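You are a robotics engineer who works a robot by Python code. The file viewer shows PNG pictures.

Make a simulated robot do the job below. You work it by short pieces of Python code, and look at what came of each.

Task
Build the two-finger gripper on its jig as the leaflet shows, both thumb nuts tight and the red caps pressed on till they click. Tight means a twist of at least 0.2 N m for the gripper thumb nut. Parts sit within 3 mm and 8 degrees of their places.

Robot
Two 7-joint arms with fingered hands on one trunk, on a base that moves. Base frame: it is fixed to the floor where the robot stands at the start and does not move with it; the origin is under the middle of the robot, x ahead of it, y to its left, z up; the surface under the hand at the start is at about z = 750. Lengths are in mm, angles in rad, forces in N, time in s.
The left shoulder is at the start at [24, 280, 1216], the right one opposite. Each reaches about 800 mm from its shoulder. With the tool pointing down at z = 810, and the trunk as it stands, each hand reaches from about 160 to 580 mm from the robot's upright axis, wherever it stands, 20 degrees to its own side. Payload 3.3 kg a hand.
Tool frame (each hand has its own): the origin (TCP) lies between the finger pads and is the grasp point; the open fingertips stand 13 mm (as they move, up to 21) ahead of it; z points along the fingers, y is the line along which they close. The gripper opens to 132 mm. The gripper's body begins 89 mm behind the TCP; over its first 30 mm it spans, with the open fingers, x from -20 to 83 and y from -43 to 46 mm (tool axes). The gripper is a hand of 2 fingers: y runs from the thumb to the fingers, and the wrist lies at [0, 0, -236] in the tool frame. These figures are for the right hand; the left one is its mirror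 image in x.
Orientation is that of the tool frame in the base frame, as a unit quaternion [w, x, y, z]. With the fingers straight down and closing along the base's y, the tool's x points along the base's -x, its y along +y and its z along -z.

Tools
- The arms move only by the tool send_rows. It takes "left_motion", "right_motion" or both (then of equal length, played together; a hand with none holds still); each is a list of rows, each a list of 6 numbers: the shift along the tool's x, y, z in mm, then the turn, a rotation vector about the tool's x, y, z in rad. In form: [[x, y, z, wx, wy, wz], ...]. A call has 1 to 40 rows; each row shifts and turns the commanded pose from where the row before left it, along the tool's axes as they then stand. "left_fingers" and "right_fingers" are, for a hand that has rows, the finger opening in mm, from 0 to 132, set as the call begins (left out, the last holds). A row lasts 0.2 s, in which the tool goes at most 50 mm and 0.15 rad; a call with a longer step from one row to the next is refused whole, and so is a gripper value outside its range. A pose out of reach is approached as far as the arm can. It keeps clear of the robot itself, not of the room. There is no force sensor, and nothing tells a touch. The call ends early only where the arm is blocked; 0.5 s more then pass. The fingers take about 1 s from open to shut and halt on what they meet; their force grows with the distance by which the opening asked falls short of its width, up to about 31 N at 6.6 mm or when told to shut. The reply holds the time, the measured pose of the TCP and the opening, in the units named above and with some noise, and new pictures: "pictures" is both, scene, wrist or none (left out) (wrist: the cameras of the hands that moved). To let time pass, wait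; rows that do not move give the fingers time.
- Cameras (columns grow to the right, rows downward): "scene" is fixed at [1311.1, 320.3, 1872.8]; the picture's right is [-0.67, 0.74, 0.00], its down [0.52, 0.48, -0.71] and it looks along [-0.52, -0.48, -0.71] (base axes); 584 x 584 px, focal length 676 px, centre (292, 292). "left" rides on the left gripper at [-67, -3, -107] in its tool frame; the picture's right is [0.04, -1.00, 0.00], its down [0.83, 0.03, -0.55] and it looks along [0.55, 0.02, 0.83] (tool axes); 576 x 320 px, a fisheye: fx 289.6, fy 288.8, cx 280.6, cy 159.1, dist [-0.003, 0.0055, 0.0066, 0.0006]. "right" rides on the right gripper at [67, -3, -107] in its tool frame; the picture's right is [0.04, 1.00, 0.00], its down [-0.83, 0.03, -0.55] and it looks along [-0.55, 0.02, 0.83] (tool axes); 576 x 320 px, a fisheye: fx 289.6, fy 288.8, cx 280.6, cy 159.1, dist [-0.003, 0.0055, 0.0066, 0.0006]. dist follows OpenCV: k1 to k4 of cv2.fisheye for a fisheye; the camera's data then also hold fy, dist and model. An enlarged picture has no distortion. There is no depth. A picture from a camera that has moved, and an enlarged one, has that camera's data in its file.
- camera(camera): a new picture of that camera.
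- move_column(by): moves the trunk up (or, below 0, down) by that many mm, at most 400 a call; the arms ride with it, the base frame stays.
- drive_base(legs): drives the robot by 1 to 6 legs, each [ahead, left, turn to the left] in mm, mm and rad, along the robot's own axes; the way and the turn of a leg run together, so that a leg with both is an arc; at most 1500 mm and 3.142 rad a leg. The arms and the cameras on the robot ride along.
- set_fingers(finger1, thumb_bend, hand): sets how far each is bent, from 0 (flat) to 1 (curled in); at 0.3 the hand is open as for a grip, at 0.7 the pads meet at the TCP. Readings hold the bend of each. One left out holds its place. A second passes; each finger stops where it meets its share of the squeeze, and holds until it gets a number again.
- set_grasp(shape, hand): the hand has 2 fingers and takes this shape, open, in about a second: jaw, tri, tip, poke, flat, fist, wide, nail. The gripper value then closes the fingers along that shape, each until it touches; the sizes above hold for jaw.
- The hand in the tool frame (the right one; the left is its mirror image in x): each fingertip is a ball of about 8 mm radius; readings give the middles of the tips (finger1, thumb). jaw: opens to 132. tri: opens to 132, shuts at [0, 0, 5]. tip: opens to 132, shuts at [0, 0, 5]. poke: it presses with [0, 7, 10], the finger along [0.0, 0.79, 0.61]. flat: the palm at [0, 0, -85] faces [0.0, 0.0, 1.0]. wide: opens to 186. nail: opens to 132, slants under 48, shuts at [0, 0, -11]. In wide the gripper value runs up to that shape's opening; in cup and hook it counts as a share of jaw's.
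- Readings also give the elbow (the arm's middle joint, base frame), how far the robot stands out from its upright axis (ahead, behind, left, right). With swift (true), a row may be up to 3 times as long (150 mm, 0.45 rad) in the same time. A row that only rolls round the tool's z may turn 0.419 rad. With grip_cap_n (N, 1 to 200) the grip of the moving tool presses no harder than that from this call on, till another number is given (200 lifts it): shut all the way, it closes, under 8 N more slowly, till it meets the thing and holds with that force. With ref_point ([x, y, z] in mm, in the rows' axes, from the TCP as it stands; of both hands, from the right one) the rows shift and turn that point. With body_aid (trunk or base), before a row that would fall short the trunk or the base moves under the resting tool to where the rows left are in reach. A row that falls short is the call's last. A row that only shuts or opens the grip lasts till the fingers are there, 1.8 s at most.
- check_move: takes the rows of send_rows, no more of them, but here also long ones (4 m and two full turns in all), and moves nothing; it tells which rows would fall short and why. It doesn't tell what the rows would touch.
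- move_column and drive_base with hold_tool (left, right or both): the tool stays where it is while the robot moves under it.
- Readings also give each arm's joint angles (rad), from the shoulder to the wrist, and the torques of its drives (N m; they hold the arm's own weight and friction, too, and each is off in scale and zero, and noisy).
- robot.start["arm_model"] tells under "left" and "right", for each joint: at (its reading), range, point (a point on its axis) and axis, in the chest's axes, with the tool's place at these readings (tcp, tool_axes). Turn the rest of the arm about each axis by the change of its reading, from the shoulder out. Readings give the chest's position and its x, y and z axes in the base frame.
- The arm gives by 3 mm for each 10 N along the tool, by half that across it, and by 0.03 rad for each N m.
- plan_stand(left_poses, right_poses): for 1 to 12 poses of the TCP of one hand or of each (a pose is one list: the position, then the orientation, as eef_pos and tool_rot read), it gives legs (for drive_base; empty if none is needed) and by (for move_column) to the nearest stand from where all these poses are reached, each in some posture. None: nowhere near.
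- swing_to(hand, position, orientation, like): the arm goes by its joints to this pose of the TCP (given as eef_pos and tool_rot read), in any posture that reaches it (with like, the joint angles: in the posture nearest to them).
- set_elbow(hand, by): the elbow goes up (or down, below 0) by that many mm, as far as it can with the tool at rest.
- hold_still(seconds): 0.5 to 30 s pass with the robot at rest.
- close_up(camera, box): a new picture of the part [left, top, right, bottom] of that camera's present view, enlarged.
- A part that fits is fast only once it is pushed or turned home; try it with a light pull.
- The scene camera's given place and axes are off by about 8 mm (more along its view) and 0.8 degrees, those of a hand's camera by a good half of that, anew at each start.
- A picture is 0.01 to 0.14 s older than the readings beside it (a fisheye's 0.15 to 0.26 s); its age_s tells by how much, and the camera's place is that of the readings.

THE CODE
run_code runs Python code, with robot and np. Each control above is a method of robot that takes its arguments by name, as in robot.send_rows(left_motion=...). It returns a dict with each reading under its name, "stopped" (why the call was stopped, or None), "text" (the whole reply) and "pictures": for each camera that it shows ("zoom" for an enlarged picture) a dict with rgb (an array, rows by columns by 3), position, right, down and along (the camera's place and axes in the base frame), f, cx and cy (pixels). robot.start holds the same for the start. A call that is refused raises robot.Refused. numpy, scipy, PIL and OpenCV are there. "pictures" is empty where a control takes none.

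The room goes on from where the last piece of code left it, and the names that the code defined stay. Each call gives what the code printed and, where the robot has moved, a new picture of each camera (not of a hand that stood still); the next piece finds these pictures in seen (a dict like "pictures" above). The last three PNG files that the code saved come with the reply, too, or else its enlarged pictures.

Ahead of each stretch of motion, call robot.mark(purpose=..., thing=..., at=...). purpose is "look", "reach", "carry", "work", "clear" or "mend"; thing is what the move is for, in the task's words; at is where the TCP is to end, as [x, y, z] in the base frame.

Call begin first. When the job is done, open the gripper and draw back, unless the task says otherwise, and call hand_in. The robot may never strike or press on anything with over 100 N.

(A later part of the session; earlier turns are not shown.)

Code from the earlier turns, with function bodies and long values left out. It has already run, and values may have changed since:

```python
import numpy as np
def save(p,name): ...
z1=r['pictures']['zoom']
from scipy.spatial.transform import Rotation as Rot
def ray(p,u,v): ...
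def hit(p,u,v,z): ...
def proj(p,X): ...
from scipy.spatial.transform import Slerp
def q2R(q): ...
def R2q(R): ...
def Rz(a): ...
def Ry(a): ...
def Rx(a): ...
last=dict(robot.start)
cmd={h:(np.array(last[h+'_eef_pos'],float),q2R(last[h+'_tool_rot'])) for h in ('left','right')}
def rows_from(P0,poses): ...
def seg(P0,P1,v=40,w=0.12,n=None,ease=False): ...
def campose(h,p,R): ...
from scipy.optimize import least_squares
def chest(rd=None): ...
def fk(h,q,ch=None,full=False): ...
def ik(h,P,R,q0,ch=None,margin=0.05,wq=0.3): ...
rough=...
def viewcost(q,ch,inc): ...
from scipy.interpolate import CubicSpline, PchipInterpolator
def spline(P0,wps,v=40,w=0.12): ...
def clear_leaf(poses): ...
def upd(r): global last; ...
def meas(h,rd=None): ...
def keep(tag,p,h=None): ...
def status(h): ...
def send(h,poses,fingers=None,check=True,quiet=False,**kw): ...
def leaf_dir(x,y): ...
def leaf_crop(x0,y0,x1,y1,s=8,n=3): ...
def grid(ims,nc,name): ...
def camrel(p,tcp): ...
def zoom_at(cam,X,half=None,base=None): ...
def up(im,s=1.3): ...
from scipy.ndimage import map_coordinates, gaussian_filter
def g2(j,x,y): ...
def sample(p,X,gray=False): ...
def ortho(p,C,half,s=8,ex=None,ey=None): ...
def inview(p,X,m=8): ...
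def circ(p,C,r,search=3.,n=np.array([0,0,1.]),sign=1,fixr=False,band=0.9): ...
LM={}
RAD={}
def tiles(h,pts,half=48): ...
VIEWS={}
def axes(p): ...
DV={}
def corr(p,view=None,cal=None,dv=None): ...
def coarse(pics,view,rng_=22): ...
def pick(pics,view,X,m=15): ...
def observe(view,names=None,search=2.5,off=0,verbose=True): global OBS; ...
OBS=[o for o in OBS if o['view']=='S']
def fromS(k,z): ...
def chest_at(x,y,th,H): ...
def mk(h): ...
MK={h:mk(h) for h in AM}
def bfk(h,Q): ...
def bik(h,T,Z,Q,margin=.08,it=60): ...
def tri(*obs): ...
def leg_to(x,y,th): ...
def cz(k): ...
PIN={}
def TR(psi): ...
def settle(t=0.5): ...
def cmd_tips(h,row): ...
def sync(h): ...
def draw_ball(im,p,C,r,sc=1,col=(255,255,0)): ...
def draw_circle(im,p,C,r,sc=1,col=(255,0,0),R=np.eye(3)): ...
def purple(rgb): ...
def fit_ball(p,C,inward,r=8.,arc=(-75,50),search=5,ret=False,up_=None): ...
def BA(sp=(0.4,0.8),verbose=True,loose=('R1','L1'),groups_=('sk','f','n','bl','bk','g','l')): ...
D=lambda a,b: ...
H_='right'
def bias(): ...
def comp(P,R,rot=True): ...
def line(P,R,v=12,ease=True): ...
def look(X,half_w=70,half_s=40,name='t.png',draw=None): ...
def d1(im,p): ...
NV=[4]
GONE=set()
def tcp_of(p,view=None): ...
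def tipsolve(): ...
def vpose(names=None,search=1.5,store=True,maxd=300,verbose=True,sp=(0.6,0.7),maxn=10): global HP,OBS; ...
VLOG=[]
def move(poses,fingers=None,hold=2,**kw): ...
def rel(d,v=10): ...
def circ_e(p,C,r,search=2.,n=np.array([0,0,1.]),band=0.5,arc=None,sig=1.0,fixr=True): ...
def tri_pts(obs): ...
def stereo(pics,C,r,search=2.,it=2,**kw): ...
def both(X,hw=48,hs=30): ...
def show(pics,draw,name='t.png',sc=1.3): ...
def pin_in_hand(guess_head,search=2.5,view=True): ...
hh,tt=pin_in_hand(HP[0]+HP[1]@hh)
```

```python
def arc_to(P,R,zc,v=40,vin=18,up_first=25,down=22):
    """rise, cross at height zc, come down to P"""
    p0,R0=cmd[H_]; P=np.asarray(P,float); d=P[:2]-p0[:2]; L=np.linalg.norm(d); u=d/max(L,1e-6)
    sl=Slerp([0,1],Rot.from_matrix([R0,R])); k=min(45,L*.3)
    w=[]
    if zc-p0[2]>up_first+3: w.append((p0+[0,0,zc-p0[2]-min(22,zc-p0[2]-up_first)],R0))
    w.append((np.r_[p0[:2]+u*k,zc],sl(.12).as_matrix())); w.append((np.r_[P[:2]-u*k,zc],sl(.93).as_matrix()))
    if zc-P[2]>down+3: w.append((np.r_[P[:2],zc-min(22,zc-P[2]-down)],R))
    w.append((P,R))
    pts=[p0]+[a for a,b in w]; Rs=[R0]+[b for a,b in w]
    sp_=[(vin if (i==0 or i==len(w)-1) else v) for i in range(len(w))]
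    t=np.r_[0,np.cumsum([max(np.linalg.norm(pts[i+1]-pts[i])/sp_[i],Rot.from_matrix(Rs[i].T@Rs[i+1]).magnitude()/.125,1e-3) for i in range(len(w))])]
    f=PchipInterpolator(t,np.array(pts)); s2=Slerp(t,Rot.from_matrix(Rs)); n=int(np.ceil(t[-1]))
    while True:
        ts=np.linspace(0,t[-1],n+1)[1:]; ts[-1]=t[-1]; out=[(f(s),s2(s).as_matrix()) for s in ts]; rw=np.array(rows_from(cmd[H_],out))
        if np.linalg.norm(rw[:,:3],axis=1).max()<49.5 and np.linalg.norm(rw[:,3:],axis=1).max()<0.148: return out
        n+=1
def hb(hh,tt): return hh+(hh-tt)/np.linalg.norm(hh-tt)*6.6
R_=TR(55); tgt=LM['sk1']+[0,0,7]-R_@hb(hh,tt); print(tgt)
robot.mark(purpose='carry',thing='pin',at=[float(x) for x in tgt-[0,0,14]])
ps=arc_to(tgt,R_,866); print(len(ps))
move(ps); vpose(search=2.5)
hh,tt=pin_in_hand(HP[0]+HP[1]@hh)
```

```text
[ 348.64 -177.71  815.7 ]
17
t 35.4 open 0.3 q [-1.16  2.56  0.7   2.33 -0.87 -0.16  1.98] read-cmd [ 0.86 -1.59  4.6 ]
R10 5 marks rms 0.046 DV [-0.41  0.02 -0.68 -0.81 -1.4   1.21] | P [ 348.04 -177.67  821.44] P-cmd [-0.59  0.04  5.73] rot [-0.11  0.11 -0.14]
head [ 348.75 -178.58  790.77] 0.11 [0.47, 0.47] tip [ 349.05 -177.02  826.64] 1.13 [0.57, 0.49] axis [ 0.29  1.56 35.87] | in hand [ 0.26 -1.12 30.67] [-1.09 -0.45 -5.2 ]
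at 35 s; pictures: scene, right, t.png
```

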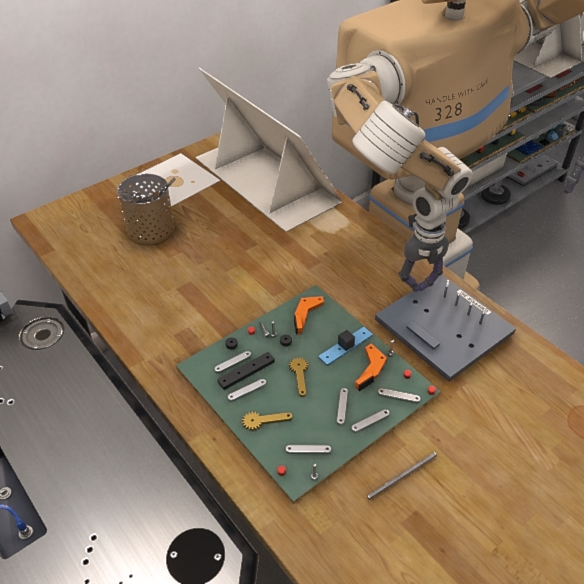

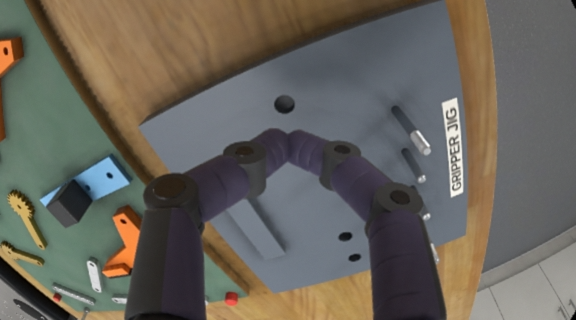

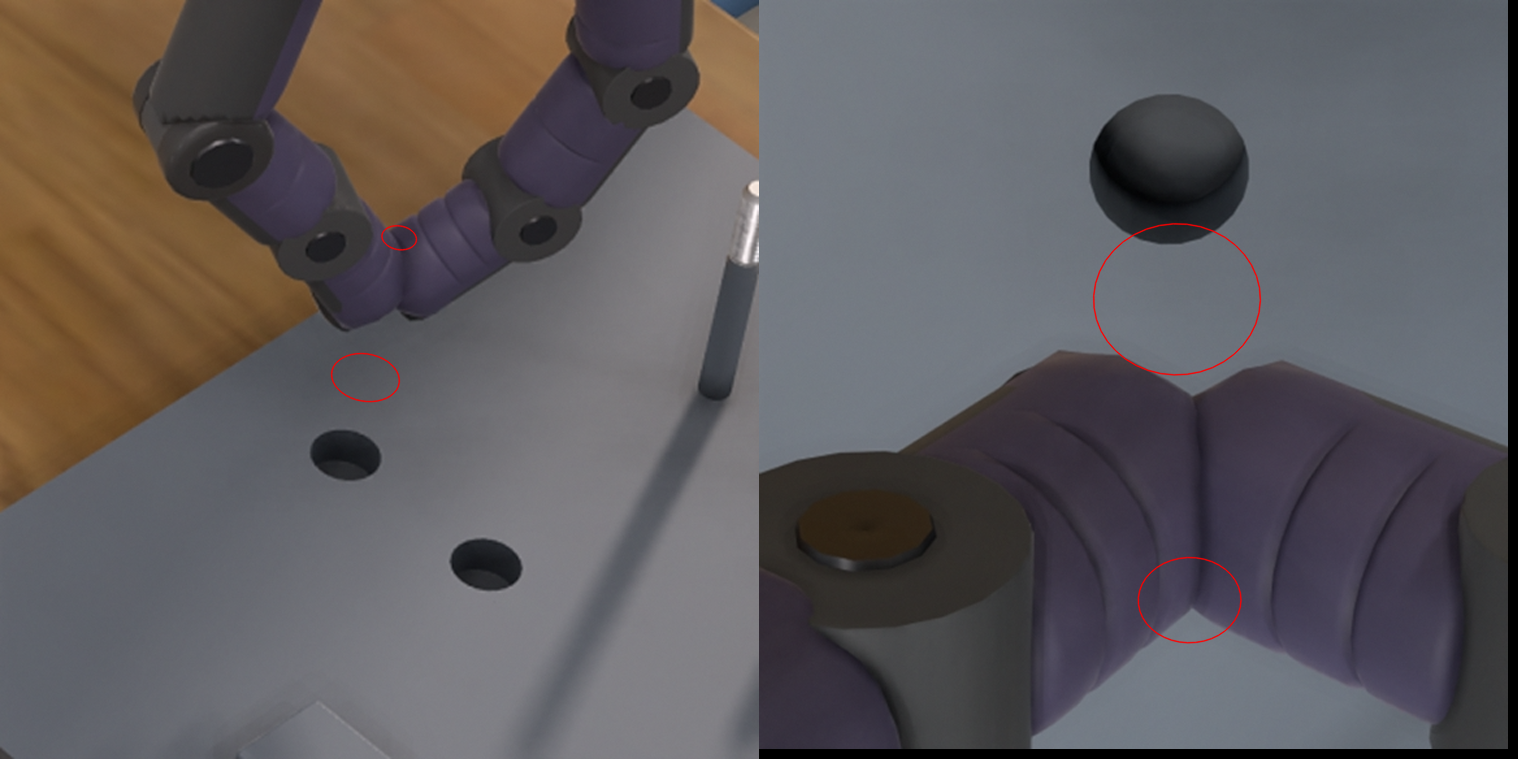

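```python
a=zoom_at('scene',[650,-360,770],40); a2=zoom_at('scene',[740,-380,770],48)
grid([up(a['rgb']),up(a2['rgb'])],2,'t.png')
print(last['text'])
```

```text
time_s: 35.4
left_eef_pos: [64.1, 9.8, 1058.4]
left_tool_rot: [-0.002, -0.642, 0.766, 0.0]
left_opening: 131.9
left_shape: jaw
left_bend: [0.3, 0.3]
left_fingertips: [[-0.1, 73.8, 4.8], [0.8, -75.5, 4.6]]
left_joint angles: [2.396, -0.202, -2.185, 1.276, -1.028, 0.963, -1.642]
left_joint torques: [13.49, 3.55, 2.83, -5.14, 0.21, 0.1, -0.24]
left_elbow: [-125.7, -134.8, 1370.7]
right_eef_pos: [349.5, -179.3, 820.3]
right_tool_rot: [-0.001, -0.461, 0.888, -0.001]
right_opening: 0.3
right_shape: jaw
right_bend: [0.72, 0.71]
right_fingertips: [[-0.1, 4.0, 3.7], [0.0, -6.3, 2.5]]
right_joint angles: [-1.155, 2.559, 0.703, 2.325, -0.874, -0.164, 1.977]
right_joint torques: [11.63, 0.4, 3.77, 1.89, -0.04, -0.18, -0.07]
right_elbow: [499.4, -208.2, 1261.4]
right hand out of reach, approached as far as the arm can: row 17 (row 17: joint 1, 2 at its end (1 is at the shoulder); short by 6.0 mm and 0.0 rad)
right joints allow a turn about the tool's z of: [1.047, -4.887]
trunk travel left (down, up): [-466.0, 295.0]
robot x, y, heading: [35.2, -400.6, 1.403]
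stands out: [499.0, 308.0, 340.0, 500.0]
chest position: [34.6, -389.7, 1183.0]
chest axes: [[0.1726, 0.9845, -0.0323], [-0.985, 0.1727, 0.0014], [0.0069, 0.0316, 0.9995]]
at 35 s; pictures: t.png
```

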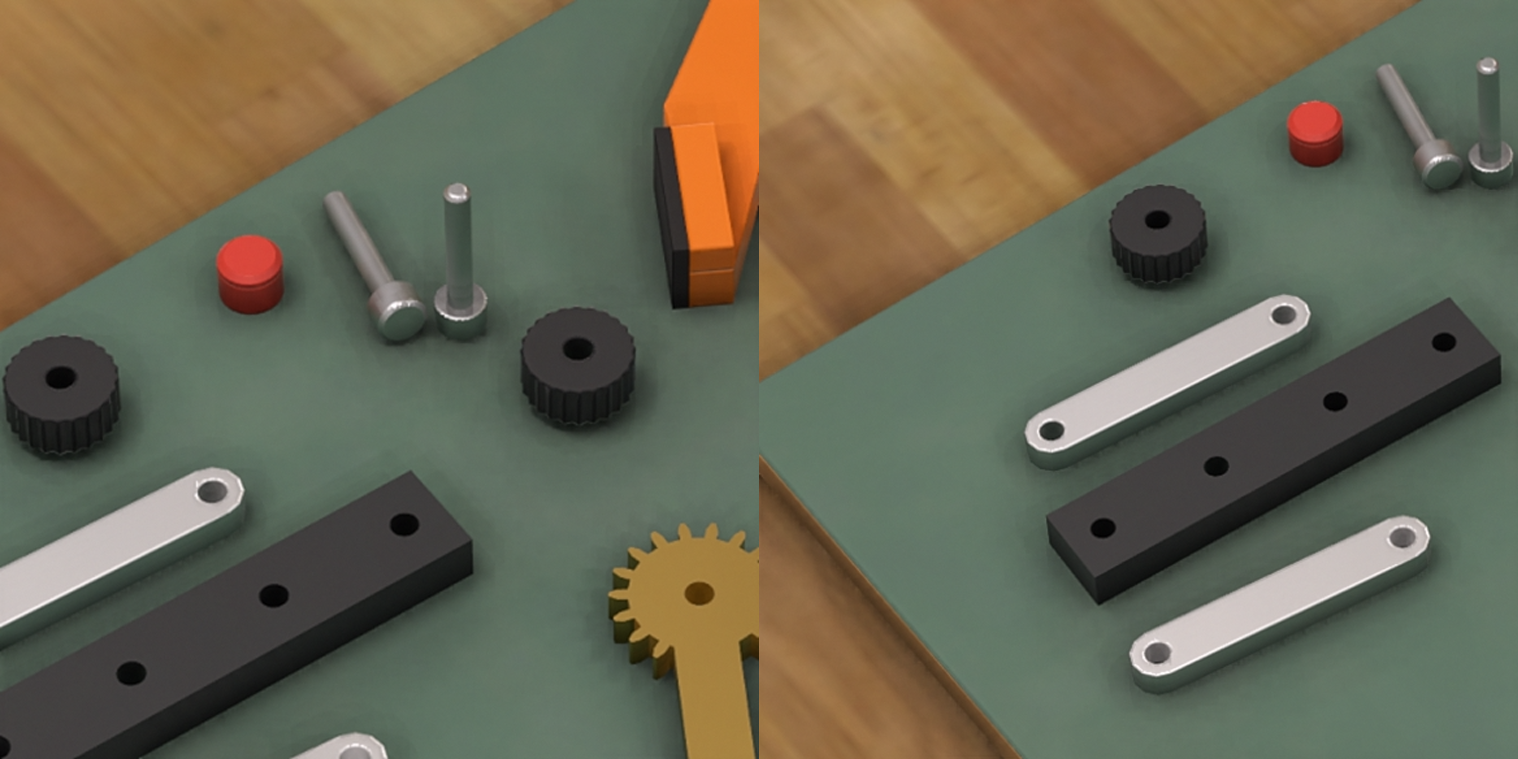

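```python
def check_parts(names=None):
    out={}
    todo=[k for k in (names or LM) if k not in GONE]; zs=[]
    for k in todo:
        p=next((z for z in zs if inview(z,LM[k],40)),None)
        if p is None: p=corr(zoom_at('scene',LM[k],48)); zs.append(p)
        C,R_,rms,fr=circ(p,LM[k],RAD[k],search=2.5); out[k]=(C-LM[k],fr)
    print({k:(np.round(d[:2],2).tolist(),round(float(fr),1)) for k,(d,fr) in out.items() if np.linalg.norm(d)>.25 or fr<.8},'median',np.median([d for d,f in out.values()],0))
    return out
o=check_parts()
z1c=corr(z1)
PT={k:hit(z1c,*uv,770) for k,uv in rough.items()}
jc=(LM['sk2']+LM['sk3'])/2; jy=LM['sk4']-LM['sk1']; jy[2]=0; jy/=np.linalg.norm(jy); jx=np.cross(jy,[0,0,1.]); print(jc,jx,np.degrees(np.arctan2(jx[1],jx[0])))
def J(a,b,z): return np.r_[(jc+a*jx+b*jy)[:2],z]
for n,(a_,b_) in dict(s1=(-63.4,-52.2),s4=(-63.4,52.2),p1=(0,-81.8),p4=(0,81.8),fR=(26,-38),fL=(26,38)).items(): PT[n]=J(a_,b_,795)
def feas(T,ch,branch=True,n=60,seed=0):
    rg=MK['right'][5]; r_=np.random.default_rng(seed); Q=r_.uniform(rg[:,0],rg[:,1],(n,7)); Q[:,1]=r_.uniform(0,1.5,n); Q[:,0]=r_.uniform(0.3,2.8,n); Q[:,2]=r_.uniform(-2.5,0,n);Q[:,4]=-1;Q[:,5]=0.3
    Tc=ch[1].T@(T-ch[0]); Z=ch[1].T@[0,0,-1.]
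    Q,e=bik('right',np.tile(Tc,(n,1)),np.tile(Z,(n,1)),Q,margin=.01); ok=(e<1)&(Q[:,1]<1.5)&(Q[:,0]>0)&(Q[:,2]<0)
    if not ok.any(): return None
    Q=Q[ok]; m=np.minimum(Q-rg[:,0],rg[:,1]-Q)[:,:6].min(1); return Q[m.argmax()],m.max()
ch0=chest()
for k in PT:
    s_=''
    for dH in(0,40,80):
        for dz in(0,80):
            f=feas(PT[k]+[0,0,dz],(ch0[0]+[0,0,dH],ch0[1])); s_+=' %5s'%('-' if f is None else '%.2f'%f[1])
            if dH==0 and dz==0: q_=None if f is None else f[0]
        s_+=' |'
    print('%6s'%k,s_,q_)
```

```text
{} median [0.01 0.   0.  ]
[361.34 -98.96 770.09] [ 0.99 -0.16  0.  ] -8.990515647715737
  pinA   0.37     - |  0.69  0.01 |  0.54  0.37 | [ 0.31  1.48 -0.9   0.65 -1.1   0.42  1.88]
  pinB      -     - |     -     - |     -     - | None
  pinC   0.41  0.29 |  0.47  0.35 |  0.55  0.41 | [ 1.66  1.01 -2.16  1.73 -1.04 -0.05  2.84]
  pinD      -     - |     -     - |     -     - | None
  capA      -     - |     -     - |     -     - | None
  capB   0.42  0.28 |  0.48  0.35 |  0.53  0.42 | [ 1.63  0.85 -2.14  1.4  -1.03  0.11  2.84]
  capC   0.41  0.31 |  0.46  0.37 |  0.50  0.41 | [ 1.57  0.62 -2.15  1.   -1.04  0.29  1.26]
  capD      -     - |     -     - |     -     - | None
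  nutA      -     - |     -     - |     -     - | None
  nutB      -     - |     -     - |  0.08     - | None
  blue   0.40  0.16 |  0.51  0.26 |  0.61  0.40 | [ 1.67  1.34 -2.16  1.86 -1.07 -0.13  1.88]
 black      -     - |  0.61     - |  0.73     - | None
 gearA   0.41  0.12 |  0.53  0.26 |  0.61  0.41 | [ 1.63  1.38 -2.12  1.36 -1.05  0.11 -0.5 ]
 gearB      -     - |     -     - |     -     - | None
 fingA      -     - |     -     - |     -     - | None
 fingB   0.42  0.26 |  0.49  0.33 |  0.57  0.42 | [ 1.65  1.08 -2.14  1.59 -1.05  0.01  1.88]
    l1      -     - |     -     - |  0.80     - | None
    l2   0.44  0.14 |  0.50  0.31 |  0.42  0.44 | [ 1.41  1.31 -2.07  0.76 -1.03  0.43  2.18]
    l3   0.42  0.26 |  0.49  0.35 |  0.40  0.42 | [ 1.53  0.95 -2.13  0.85 -1.05  0.36 -2.8 ]
    l4   0.12  0.24 |     -  0.23 |     -  0.12 | [ 1.42  0.59 -2.44  0.34 -0.93  0.8   2.88]
    l5   0.40  0.26 |  0.46  0.36 |  0.52  0.40 | [ 1.58  0.78 -2.16  1.04 -1.03  0.28  1.88]
    l6      -     - |     -     - |     -     - | None
    s1   0.37  0.28 |  0.43  0.34 |  0.45  0.37 | [ 1.76  0.42 -2.2   2.1  -1.01 -0.14 -1.07]
    s4   0.40  0.38 |  0.43  0.40 |  0.47  0.40 | [ 1.69  0.36 -2.1   1.59 -1.07  0.08 -0.72]
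    p1   0.27  0.12 |  0.38  0.18 |  0.45  0.27 | [ 1.64  0.74 -2.06  2.24 -1.18 -0.26  2.38]
    p4   0.39  0.37 |  0.44  0.38 |  0.48  0.39 | [ 1.68  0.47 -2.12  1.44 -1.07  0.14 -1.52]
    fR   0.36  0.32 |  0.43  0.34 |  0.47  0.36 | [ 1.71  0.77 -2.13  2.06 -1.1  -0.14  2.3 ]
    fL   0.41  0.35 |  0.44  0.38 |  0.49  0.41 | [ 1.72  0.62 -2.15  1.69 -1.05  0.04  2.38]
at 35 s; pictures: 404_zoom.png, 405_zoom.png, 406_zoom.png
```

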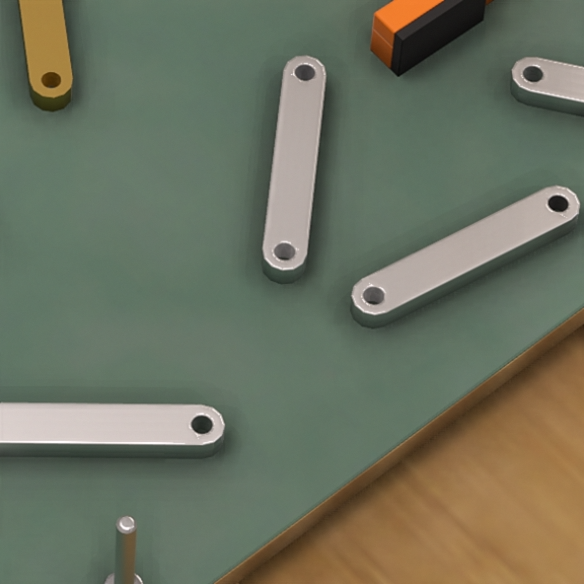

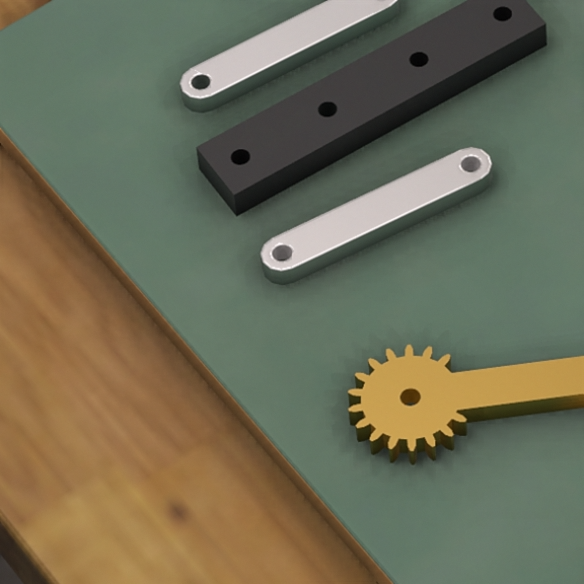

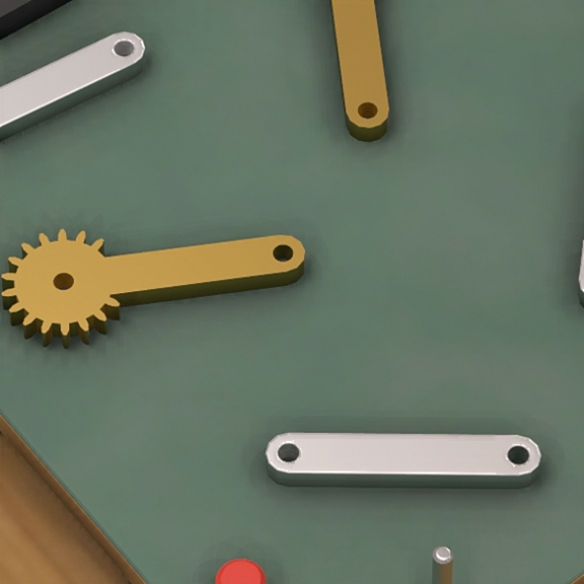

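```python
p,u,v=g2(1,518,1067); PIN['pinB']=hit(corr(p),u,v,768.6)
p,u,v=g2(1,637,424); PIN['pinC']=hit(corr(p),u,v,768.6)
p,u,v=g2(2,1228,1238); PIN['pinD']=hit(corr(p),u,v,768.6); print(PIN)
robot.mark(purpose='mend',thing='pin',at=[float(PIN['pinB'][0]),float(PIN['pinB'][1]),850.])
sync(H_); print(cmd[H_][0])
ps=arc_to([*PIN['pinB'][:2],850],TR(35),872); print(len(ps))
print(robot.check_move(right_motion=rows_from(cmd[H_],ps))['text'])
move(ps,hold=0); print(last['right_elbow'],last['chest position'])
```

```text
{'pinA': array([ 794.02, -415.55,  768.63]), 'pinB': array([ 631.39, -350.37,  768.6 ]), 'pinC': array([ 503.54, -133.44,  768.6 ]), 'pinD': array([826.57, -63.89, 768.6 ])}
[ 349.41 -177.76  821.1 ]
12
every row is in reach
right fingertips at the last pose, as now bent (base frame): [[629.0, -347.0, 846.0], [635.0, -355.0, 847.0]]
t 39.1 open 0.3 q [ 0.41  2.04 -1.07  2.03 -0.81  0.13  0.96] read-cmd [ 1.11 -0.73  0.2 ]
[573.7, -496.1, 1287.7] [38.0, -391.7, 1182.3]
at 39 s; pictures: scene, right
```

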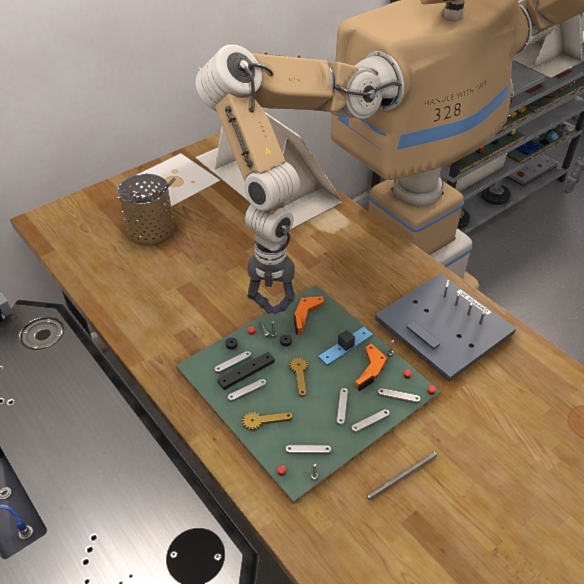

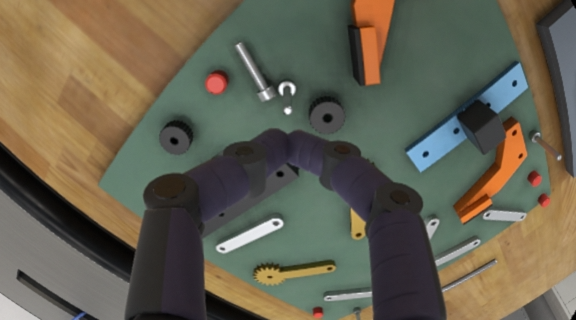

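```python
def jac(q,ch):
    p,R,ax,pt=bfk('right',q[None]); p=p[0];R=R[0];ax=ax[0];pt=pt[0]
    return p,R,np.concatenate([np.cross(ax,p-pt)/300,ax],1).T,pt
def step_to(q,P,R,ch,it=8):
    Pc=ch[1].T@(P-ch[0]); Rc=ch[1].T@R; rg=MK['right'][5]
    for i in range(it):
        p,r_,Jm,pt=jac(q,ch); e=np.r_[(Pc-p)/300,Rot.from_matrix(Rc@r_.T).as_rotvec()]
        for rep in range(3):
            dq=Jm.T@np.linalg.solve(Jm@Jm.T+1e-4*np.eye(6),e); blk=((q<=rg[:,0]+1e-6)&(dq<0))|((q>=rg[:,1]-1e-6)&(dq>0))
            if not blk.any(): break
            Jm=Jm*(~blk)
        q=np.clip(q+dq*min(1,.2/max(abs(dq).max(),1e-9)),rg[:,0],rg[:,1])
    p,r_,Jm,pt=jac(q,ch)
    return q,np.linalg.norm(Pc-p),ch[0]+ch[1]@pt[3]
def simulate(q,poses,P0=None,ch=None):
    ch=ch or chest(); P0=P0 or cmd[H_]; out=[]; worst=0; mm=9
    rg=MK['right'][5]
    for P1 in poses:
        for P,R in seg(P0,P1,n=3): q,e,el=step_to(q,P,R,ch,4)
        P0=P1; out.append(q); worst=max(worst,e); mm=min(mm,np.minimum(q-rg[:,0],rg[:,1]-q).min())
    return np.array(out),worst,mm
q=np.array(last['right_joint angles']); ch=chest()
ps=arc_to(LM['sk1']+[0,0,45],TR(55),866)
for i in range(60):
    q,e,el=step_to(q,*cmd[H_],ch)
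    if i%5==0:
        o,w,mm=simulate(q,ps); print(q,el,'->',o[-1],round(w,1),round(mm,2))
    n_=np.linalg.svd(jac(q,ch)[2])[2][-1]; n_*=np.sign(n_[0]); q=q+.05*n_
```

```text
[ 0.4   2.02 -1.05  2.02 -0.83  0.13  0.97] [ 578.93 -497.25 1285.41] -> [-1.15  2.57  0.67  2.3  -0.83 -0.16  1.95] 3.6 0.0
[ 0.59  1.98 -1.13  2.01 -0.96  0.1   0.94] [ 581.16 -511.66 1266.87] -> [-1.15  2.57  0.67  2.3  -0.83 -0.16  1.95] 3.6 0.0
[ 0.79  1.95 -1.22  2.   -1.08  0.07  0.91] [ 582.54 -522.52 1248.69] -> [-1.15  2.57  0.67  2.3  -0.83 -0.16  1.95] 3.6 0.0
[ 0.98  1.93 -1.33  1.99 -1.18  0.05  0.89] [ 583.27 -530.53 1231.16] -> [-1.15  2.57  0.67  2.3  -0.83 -0.16  1.95] 3.6 0.0
[ 1.18  1.91 -1.44  1.98 -1.28  0.02  0.87] [ 583.48 -536.3  1214.21] -> [-1.15  2.57  0.67  2.3  -0.83 -0.16  1.95] 3.6 0.0
[ 1.38  1.91 -1.56  1.97 -1.37 -0.01  0.85] [ 583.27 -540.25 1197.52] -> [-1.15  2.57  0.67  2.3  -0.83 -0.16  1.95] 3.6 0.0
[ 1.58  1.91 -1.67  1.96 -1.46 -0.04  0.84] [ 582.66 -542.62 1180.7 ] -> [-1.15  2.57  0.67  2.3  -0.83 -0.16  1.95] 3.6 0.0
[ 1.6   1.91 -1.68  1.96 -1.47 -0.04  0.83] [ 582.58 -542.76 1179.03] -> [-1.15  2.57  0.67  2.3  -0.83 -0.16  1.95] 3.6 0.0
[ 1.6   1.91 -1.68  1.96 -1.47 -0.04  0.83] [ 582.58 -542.76 1179.03] -> [-1.15  2.57  0.67  2.3  -0.83 -0.16  1.95] 3.6 0.0
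[ 1.6   1.91 -1.68  1.96 -1.47 -0.04  0.83] [ 582.58 -542.76 1179.03] -> [-1.15  2.57  0.67  2.3  -0.83 -0.16  1.95] 3.6 0.0
[ 1.6   1.91 -1.68  1.96 -1.47 -0.04  0.83] [ 582.58 -542.76 1179.03] -> [-1.15  2.57  0.67  2.3  -0.83 -0.16  1.95] 3.6 0.0
[ 1.6   1.91 -1.68  1.96 -1.47 -0.04  0.83] [ 582.58 -542.76 1179.03] -> [-1.15  2.57  0.67  2.3  -0.83 -0.16  1.95] 3.6 0.0
at 39 s; pictures: none, as the robot has not moved
```

```python
def path_between(P0,P1,zc=866):
    sv=cmd[H_]; cmd[H_]=P0
    try: return arc_to(P1[0],P1[1],zc)
    finally: cmd[H_]=sv
q_now=np.array(last['right_joint angles'])
for dH in(50,80,110):
  ch=(chest()[0]+[0,0,dH],chest()[1])
  for q1 in(1.0,1.6,2.1):
    P0=(np.r_[PIN['pinB'][:2],802],TR(35)); q=np.array([q1,1.9,-1.0-.55*(q1-.4),1.9,-1.1,0,.85]); q,e,el=step_to(q,*P0,ch,30)
    print('dH',dH,'start',q,el.round())
    for k,z in[('p1',803),('capA',775),('p4',803),('l1',775),('s1',790),('black',775),('s4',790),('fingA',775),('fR',795),('nutA',780),('s4',815),('nutB',780),('s1',815)]:
        P1=(np.r_[PT[k][:2],z],TR(35)); o,w,mm=simulate(q,path_between(P0,P1),P0,ch); q=o[-1]; P0=P1
        print('   ',k,q,round(w,1),round(mm,2),'maxstep',round(abs(np.diff(o,axis=0)).max(),2))
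        if w>5: break
```

```text
27 -1.23 -0.06  1.59] 0.0 0.1 maxstep 0.19
    l1 [ 1.32  1.54 -2.15  1.16 -0.76  0.3   0.54] 0.0 0.1 maxstep 0.18
    s1 [ 1.37  0.5  -1.87  1.92 -1.25 -0.33  2.18] 0.0 0.09 maxstep 0.22
    black [ 1.3   1.45 -2.08  1.11 -0.81  0.29  0.57] 0.0 0.09 maxstep 0.21
    s4 [ 1.41  0.36 -1.85  1.39 -1.2  -0.12  1.82] 0.0 0.11 maxstep 0.17
    fingA [ 1.38  1.67 -2.2   2.11 -0.79 -0.37  1.06] 0.0 0.09 maxstep 0.23
    fR [ 1.38  0.79 -1.85  1.91 -1.21 -0.29  1.88] 0.0 0.1 maxstep 0.2
    nutA [ 1.51  1.75 -2.24  1.41 -0.82  0.12  0.49] 0.0 0.1 maxstep 0.19
    s4 [ 1.46  0.38 -1.82  1.45 -1.25 -0.09  1.86] 0.0 0.11 maxstep 0.19
    nutB [ 1.43  1.63 -2.11  1.75 -0.87 -0.11  0.87] 0.0 0.11 maxstep 0.18
    s1 [ 1.42  0.51 -1.85  1.99 -1.3  -0.28  2.25] 0.0 0.09 maxstep 0.21
dH 50 start [ 1.89  1.84 -2.32  1.79 -1.12 -0.17  0.72] [ 588. -524. 1197.]
    p1 [ 1.55  0.69 -2.14  2.13 -1.06 -0.33  2.15] 0.0 0.03 maxstep 0.22
    capA [ 1.95  1.94 -2.42  1.63 -1.05 -0.15  0.5 ] 0.0 0.0 maxstep 0.22
    p4 [ 1.55  0.43 -2.08  1.32 -1.05  0.08  1.71] 0.0 0.02 maxstep 0.17
    l1 [ 1.7   1.53 -2.57  1.17 -0.72  0.31  0.57] 0.0 0.0 maxstep 0.18
    s1 [ 1.54  0.42 -2.14  1.94 -1.02 -0.25  2.25] 0.0 0.04 maxstep 0.22
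    black [ 1.62  1.43 -2.51  1.14 -0.71  0.34  0.66] 0.0 0.06 maxstep 0.19
    s4 [ 1.55  0.31 -2.13  1.44 -1.    0.02  1.94] 0.0 0.08 maxstep 0.17
    fingA [ 1.83  1.73 -2.57  2.1  -0.9  -0.39  1.03] 0.0 0.0 maxstep 0.24
    fR [ 1.56  0.72 -2.14  1.93 -1.02 -0.23  1.94] 0.0 0.07 maxstep 0.21
    nutA [ 1.98  1.85 -2.47  1.36 -1.04  0.    0.35] 0.0 0.0 maxstep 0.21
    s4 [ 1.59  0.34 -2.07  1.5  -1.07  0.03  1.96] 0.0 0.0 maxstep 0.2
    nutB [ 1.87  1.66 -2.5   1.74 -0.93 -0.13  0.84] 0.0 0.07 maxstep 0.2
    s1 [ 1.6   0.44 -2.12  2.01 -1.07 -0.22  2.3 ] 0.0 0.06 maxstep 0.23
dH 80 start [ 0.89  1.67 -1.72  1.75 -0.72 -0.07  0.83] [ 602. -479. 1259.]
    p1 [ 1.13  0.76 -1.65  2.01 -1.33 -0.48  1.99] 0.0 0.0 maxstep 0.18
    capA [ 1.03  1.66 -2.04  1.61 -0.53  0.01  0.73] 0.0 0.0 maxstep 0.2
    p4 [ 1.27  0.45 -1.63  1.13 -1.26 -0.18  1.45] 0.0 0.04 maxstep 0.2
    l1 [ 0.94  1.46 -1.88  1.07 -0.64  0.34  0.58] 0.0 0.04 maxstep 0.18
    s1 [ 1.18  0.51 -1.73  1.8  -1.3  -0.43  2.05] 0.0 0.0 maxstep 0.23
    black [ 0.99  1.38 -1.85  1.01 -0.74  0.32  0.57] 0.0 0.0 maxstep 0.22
    s4 [ 1.26  0.35 -1.7   1.26 -1.24 -0.23  1.68] 0.0 0.04 maxstep 0.18
    fingA [ 0.99  1.57 -1.96  2.02 -0.62 -0.37  1.04] 0.0 0.02 maxstep 0.21
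    fR [ 1.17  0.78 -1.66  1.8  -1.25 -0.38  1.76] 0.0 0.04 maxstep 0.18
    nutA [ 1.05  1.62 -2.06  1.36 -0.55  0.21  0.63] 0.0 0.05 maxstep 0.18
    s4 [ 1.29  0.38 -1.65  1.33 -1.31 -0.23  1.73] 0.0 0.02 maxstep 0.2
    nutB [ 1.04  1.55 -1.86  1.67 -0.72 -0.09  0.88] 0.0 0.02 maxstep 0.2
    s1 [ 1.23  0.52 -1.7   1.88 -1.37 -0.39  2.13] 0.0 0.0 maxstep 0.19
dH 80 start [ 1.41  1.69 -2.16  1.74 -0.8  -0.1   0.79] [ 600. -489. 1249.]
    p1 [ 1.33  0.73 -1.94  2.03 -1.15 -0.42  2.03] 0.0 0.19 maxstep 0.19
    capA [ 1.45  1.7  -2.39  1.6  -0.61 -0.01  0.68] 0.0 0.18 maxstep 0.2
    p4 [ 1.4   0.43 -1.91  1.2  -1.11 -0.02  1.58] 0.0 0.22 maxstep 0.19
    l1 [ 1.24  1.44 -2.27  1.09 -0.55  0.37  0.66] 0.0 0.23 maxstep 0.18
    s1 [ 1.35  0.46 -1.98  1.83 -1.12 -0.35  2.12] 0.0 0.21 maxstep 0.22
    black [ 1.24  1.37 -2.21  1.04 -0.62  0.37  0.68] 0.0 0.21 maxstep 0.2
    s4 [ 1.38  0.32 -1.95  1.32 -1.09 -0.09  1.8 ] 0.0 0.24 maxstep 0.17
    fingA [ 1.36  1.56 -2.34  2.02 -0.62 -0.37  1.04] 0.0 0.2 maxstep 0.23
    fR [ 1.37  0.74 -1.98  1.83 -1.06 -0.3   1.83] 0.0 0.2 maxstep 0.19
    nutA [ 1.52  1.64 -2.47  1.35 -0.61  0.19  0.59] 0.0 0.1 maxstep 0.18
    s4 [ 1.44  0.34 -1.95  1.39 -1.13 -0.07  1.85] 0.0 0.22 maxstep 0.19
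    nutB [ 1.45  1.54 -2.29  1.68 -0.71 -0.09  0.89] 0.0 0.24 maxstep 0.19
    s1 [ 1.42  0.47 -1.98  1.91 -1.15 -0.31  2.2 ] 0.0 0.23 maxstep 0.2
dH 80 start [ 1.93  1.77 -2.53  1.72 -0.95 -0.16  0.72] [ 593. -507. 1226.]
    p1 [ 1.53  0.63 -2.26  2.05 -0.92 -0.36  2.1 ] 0.0 0.15 maxstep 0.21
    capA [ 1.71  1.74 -2.55  1.59 -0.7  -0.03  0.63] 0.0 0.01 maxstep 0.34
    p4 [ 1.45  0.41 -2.03  1.22 -1.04  0.04  1.64] 0.0 0.15 maxstep 0.18
    l1 [ 1.37  1.43 -2.46  1.1  -0.5   0.39  0.71] 0.0 0.1 maxstep 0.18
    s1 [ 1.43  0.42 -2.11  1.85 -1.02 -0.31  2.17] 0.0 0.12 maxstep 0.22
    black [ 1.36  1.35 -2.41  1.06 -0.55  0.39  0.74] 0.0 0.16 maxstep 0.2
    s4 [ 1.45  0.29 -2.09  1.34 -0.99 -0.02  1.87] 0.0 0.16 maxstep 0.16
    fingA [ 1.59  1.56 -2.57  2.02 -0.61 -0.37  1.05] 0.0 0.0 maxstep 0.23
    fR [ 1.47  0.7  -2.14  1.84 -0.96 -0.26  1.88] 0.0 0.07 maxstep 0.2
    nutA [ 1.65  1.66 -2.57  1.35 -0.63  0.18  0.57] 0.0 0.0 maxstep 0.23
    s4 [ 1.47  0.33 -2.01  1.41 -1.09 -0.04  1.88] 0.0 0.14 maxstep 0.19
    nutB [ 1.54  1.54 -2.38  1.68 -0.7  -0.08  0.89] 0.0 0.18 maxstep 0.18
    s1 [ 1.47  0.45 -2.05  1.92 -1.1  -0.29  2.21] 0.0 0.23 maxstep 0.2
dH 110 start [ 0.86  1.59 -1.78  1.67 -0.62 -0.07  0.83] [ 604. -462. 1272.]
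    p1 [ 1.02  0.75 -1.6   1.9  -1.28 -0.54  1.86] 0.0 0.03 maxstep 0.17
    capA [ 0.79  1.56 -1.93  1.52 -0.4   0.04  0.77] 0.0 0.03 maxstep 0.19
    p4 [ 1.19  0.41 -1.58  1.01 -1.22 -0.22  1.35] 0.0 0.07 maxstep 0.21
    l1 [ 0.74  1.36 -1.76  0.94 -0.57  0.38  0.6 ] 0.0 0.07 maxstep 0.19
    s1 [ 1.07  0.5  -1.66  1.69 -1.27 -0.5   1.92] 0.0 0.0 maxstep 0.24
    black [ 0.82  1.28 -1.73  0.86 -0.68  0.36  0.56] 0.0 0.0 maxstep 0.23
    s4 [ 1.16  0.32 -1.63  1.14 -1.21 -0.29  1.56] 0.0 0.06 maxstep 0.19
    fingA [ 0.76  1.48 -1.82  1.91 -0.52 -0.37  1.02] 0.0 0.03 maxstep 0.21
    fR [ 1.04  0.76 -1.57  1.69 -1.22 -0.44  1.64] 0.0 0.07 maxstep 0.18
    nutA [ 0.77  1.52 -1.92  1.27 -0.41  0.24  0.7 ] 0.0 0.08 maxstep 0.18
    s4 [ 1.19  0.35 -1.58  1.22 -1.29 -0.31  1.62] 0.0 0.03 maxstep 0.21
    nutB [ 0.82  1.47 -1.73  1.58 -0.64 -0.08  0.87] 0.0 0.03 maxstep 0.21
    s1 [ 1.11  0.51 -1.63  1.78 -1.35 -0.48  2.01] 0.0 0.0 maxstep 0.17
dH 110 start [ 1.38  1.59 -2.3   1.66 -0.63 -0.07  0.82] [ 604. -464. 1271.]
    p1 [ 1.31  0.68 -2.05  1.93 -1.01 -0.43  1.97] 0.0 0.3 maxstep 0.18
    capA [ 1.38  1.55 -2.54  1.52 -0.38  0.04  0.79] 0.0 0.02 maxstep 0.19
    p4 [ 1.37  0.38 -2.02  1.11 -1.    0.03  1.58] 0.0 0.1 maxstep 0.19
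    l1 [ 1.11  1.33 -2.36  0.99 -0.34  0.44  0.82] 0.0 0.21 maxstep 0.18
    s1 [ 1.33  0.42 -2.09  1.74 -0.99 -0.35  2.07] 0.0 0.2 maxstep 0.22
    black [ 1.13  1.26 -2.32  0.94 -0.42  0.44  0.82] 0.0 0.24 maxstep 0.2
    s4 [ 1.36  0.27 -2.07  1.23 -0.97 -0.04  1.79] 0.0 0.23 maxstep 0.17
    fingA [ 1.33  1.44 -2.47  1.92 -0.44 -0.35  1.06] 0.0 0.1 maxstep 0.21
    fR [ 1.37  0.68 -2.12  1.74 -0.91 -0.29  1.81] 0.0 0.12 maxstep 0.18
    nutA [ 1.33  1.49 -2.57  1.28 -0.32  0.26  0.77] 0.0 0.0 maxstep 0.18
    s4 [ 1.4   0.3  -2.02  1.31 -1.04 -0.06  1.82] 0.0 0.06 maxstep 0.19
    nutB [ 1.36  1.43 -2.37  1.59 -0.54 -0.05  0.93] 0.0 0.19 maxstep 0.19
    s1 [ 1.38  0.44 -2.06  1.83 -1.05 -0.33  2.13] 0.0 0.22 maxstep 0.18
dH 110 start [ 1.66  1.6  -2.56  1.66 -0.64 -0.08  0.81] [ 603. -466. 1269.]
    p1 [ 1.42  0.62 -2.24  1.95 -0.88 -0.39  2.02] 0.0 0.09 maxstep 0.19
    capA [ 1.4   1.55 -2.56  1.52 -0.38  0.04  0.79] 0.0 0.0 maxstep 0.24
    p4 [ 1.37  0.37 -2.03  1.11 -0.99  0.04  1.59] 0.0 0.08 maxstep 0.19
    l1 [ 1.12  1.33 -2.37  0.99 -0.33  0.44  0.82] 0.0 0.19 maxstep 0.18
    s1 [ 1.34  0.41 -2.1   1.74 -0.98 -0.34  2.08] 0.0 0.18 maxstep 0.22
    black [ 1.14  1.26 -2.34  0.95 -0.41  0.45  0.83] 0.0 0.22 maxstep 0.2
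    s4 [ 1.36  0.26 -2.08  1.23 -0.96 -0.04  1.8 ] 0.0 0.21 maxstep 0.17
    fingA [ 1.35  1.43 -2.49  1.92 -0.43 -0.35  1.06] 0.0 0.07 maxstep 0.21
    fR [ 1.38  0.67 -2.14  1.75 -0.9  -0.28  1.81] 0.0 0.1 maxstep 0.19
    nutA [ 1.33  1.49 -2.57  1.28 -0.32  0.26  0.77] 0.0 0.0 maxstep 0.19
    s4 [ 1.4   0.3  -2.02  1.31 -1.04 -0.06  1.82] 0.0 0.06 maxstep 0.19
    nutB [ 1.36  1.43 -2.37  1.59 -0.54 -0.05  0.93] 0.0 0.19 maxstep 0.19
    s1 [ 1.38  0.44 -2.06  1.83 -1.05 -0.33  2.13] 0.0 0.22 maxstep 0.18
at 39 s; pictures: none, as the robot has not moved
```

```python
r=upd(robot.set_elbow(hand='right',by=-80)); print(r['stopped'],r['right_joint angles'],r['right_elbow'],r['right_eef_pos'],r['time_s'])
q=np.array(last['right_joint angles'])
for d in np.linspace(0,70,15): q,e,el=step_to(q,*cmd[H_],(chest()[0]+[0,0,d],chest()[1]))
print('predicted',q,el)
r=upd(robot.move_column(by=70,hold_tool='right')); print(r['stopped'],r['right_joint angles'],r['right_elbow'],r['right_eef_pos'],r['chest position'],r['time_s'])
r=upd(robot.set_grasp(shape='nail',hand='right')); print(r['stopped'],r['right_fingertips'],r['right_opening'],r['right_bend'],r['time_s'])
old=cmd[H_]; sync(H_); print(old[0],cmd[H_][0])
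move([cmd[H_]],fingers=18,hold=0); print(last['right_fingertips'],last['right_bend'])
vpose(search=2.5)
a,b=look(HP[0]+[0,0,-5],half_w=80,half_s=26)
```

```text
None [1.237, 1.92, -1.487, 1.979, -1.285, 0.01, 0.846] [578.4, -536.0, 1214.8] [632.6, -351.1, 850.0] 40.7
predicted [ 1.17  1.8  -1.74  1.86 -0.99 -0.07  0.82] [ 591.99 -511.83 1267.63]
None [1.173, 1.808, -1.735, 1.871, -1.002, -0.068, 0.815] [591.4, -515.1, 1265.4] [632.9, -351.6, 849.0] [36.8, -395.4, 1253.9] 42.3
None [[0.8, 71.5, 5.6], [0.1, -70.8, 6.1]] 131.4 [0.32, 0.32] 43.2
[ 631.39 -350.37  850.  ] [ 632.57 -350.53  849.35]
t 46.1 open 17.5 q [ 1.17  1.81 -1.73  1.87 -1.   -0.07  0.81] read-cmd [-1.07  0.83  0.95]
[[-0.1, 13.6, -12.4], [-0.8, -17.3, -12.6]] [0.72, 0.54]
R11 11 marks rms 0.059 DV [-0.55  0.63 -1.    0.48  0.32 -0.4 ] | P [ 631.96 -349.72  849.35] P-cmd [-0.61  0.81  0.  ] rot [-0.03  0.11  0.29]
at 46 s; pictures: scene, right, left, t.png
```

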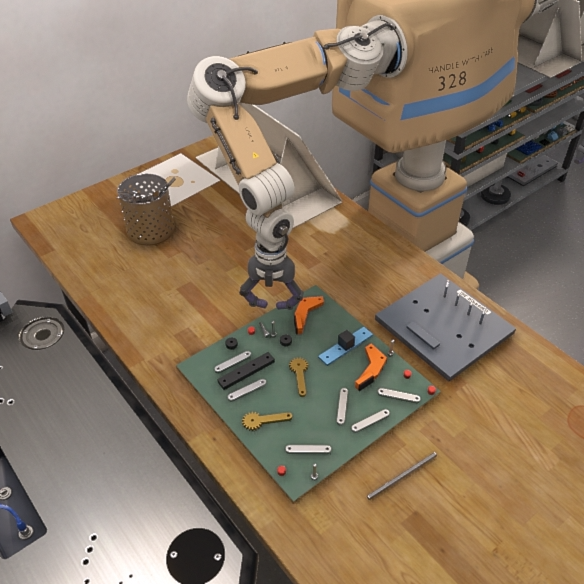

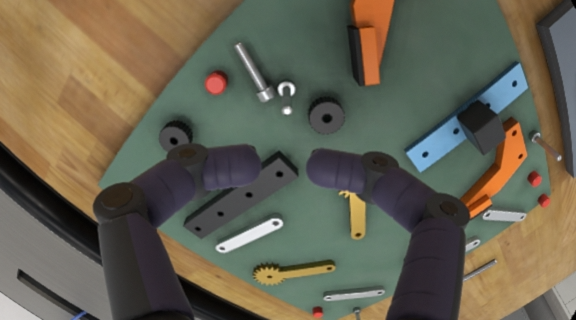

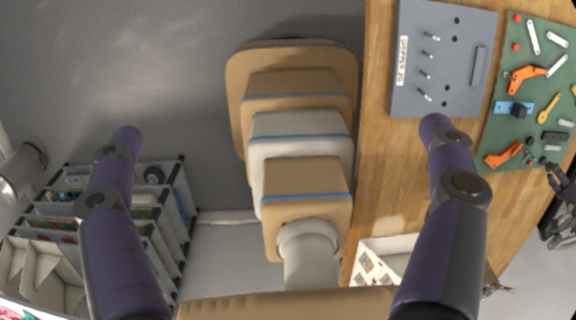

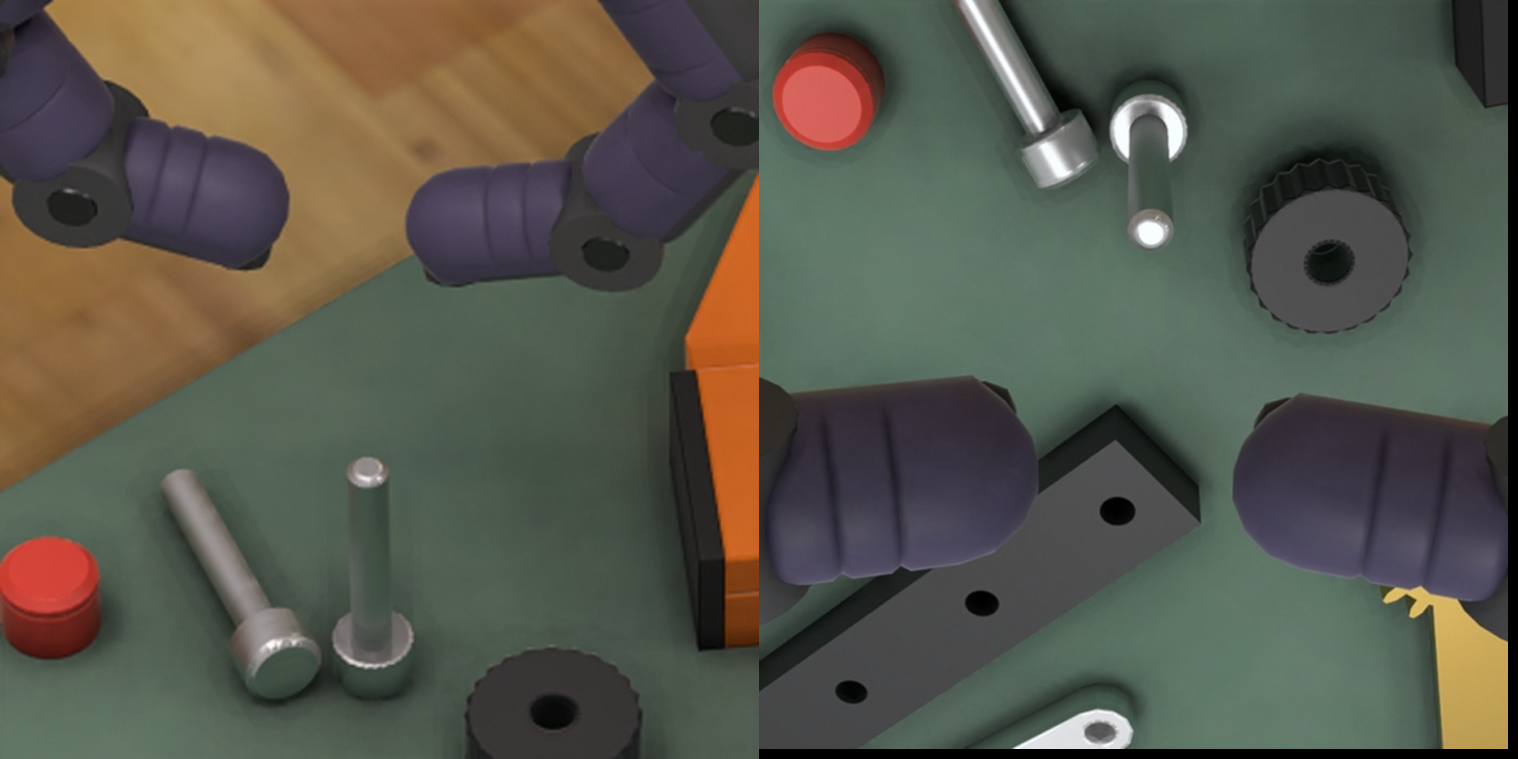

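```python
def pin_world(guess,search=1.5,view=False):
    pics=both(guess+[0,0,18])
    hd,e1,f1=stereo(pics,guess,5.9,search); tp,e2,f2=stereo(pics,hd+[0,0,36.4],2.95,search)
    print('head',hd,e1,f1,'tip',tp,e2,f2,'axis',tp-hd)
    if view: show(pics,lambda im,p:(draw_circle(im,p,hd,5.9,1.3),draw_circle(im,p,tp,2.95,1.3)))
    return hd,tp
hd,tp=pin_world(PIN['pinB']); PIN['pinB']=hd
robot.mark(purpose='reach',thing='pin',at=[float(hd[0]),float(hd[1]),798.])
r=upd(robot.set_grasp(shape='jaw',hand='right')); old=cmd[H_]; sync(H_); print(old[0],cmd[H_][0])
def aim(P,R=None,rot=False):
    """command that should bring the true TCP to P, by the last visual offset"""
    b_=HP[0]-VLOG[-1][0][0]; R=cmd[H_][1] if R is None else R
    if rot: R=VLOG[-1][0][1]@HP[1].T@R
    return np.asarray(P,float)-b_,R
GP=np.r_[(hd[:2]*.3+tp[:2]*.7),793.]; GOFF=np.array([0,0.0,5.])
tgt=GP-cmd[H_][1]@GOFF
ps=seg(cmd[H_],aim(tgt),n=5); 
move([cmd[H_]]*1+ps,fingers=20); vpose()
print('pin in hand',HP[1].T@(GP-HP[0]))
hd,tp=pin_world(hd,view=True); print(HP[1].T@(hd-HP[0]),HP[1].T@(tp-HP[0]))
```

```text
head [ 631.35 -350.38  769.51] 0.05 [0.69, 0.82] tip [ 631.37 -350.35  805.91] 0.0 [0.81, 0.81] axis [ 0.02  0.03 36.41]
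[ 632.57 -350.53  849.35] [ 630.85 -349.72  849.8 ]
t 51.2 open 19.5 q [ 1.09  1.7  -1.89  1.76 -0.76 -0.07  0.8 ] read-cmd [ 1.22 -2.93 -0.8 ]
R12 14 marks rms 0.069 DV [-1.18  0.08 -1.19 -0.27 -1.7  -0.35] | P [ 633.37 -353.2   797.56] P-cmd [ 1.4  -2.03 -0.43] rot [-0.01  0.13  0.32]
pin in hand [-0.01  3.47  4.57]
head [ 631.42 -350.34  769.55] 0.09 [0.61, 0.83] tip [ 631.42 -350.47  805.83] 0.1 [0.75, 0.53] axis [-0.   -0.13 36.28]
[-0.12  3.41 28.01] [ 0.03  3.37 -8.27]
at 51 s; pictures: scene, right, t.png
```

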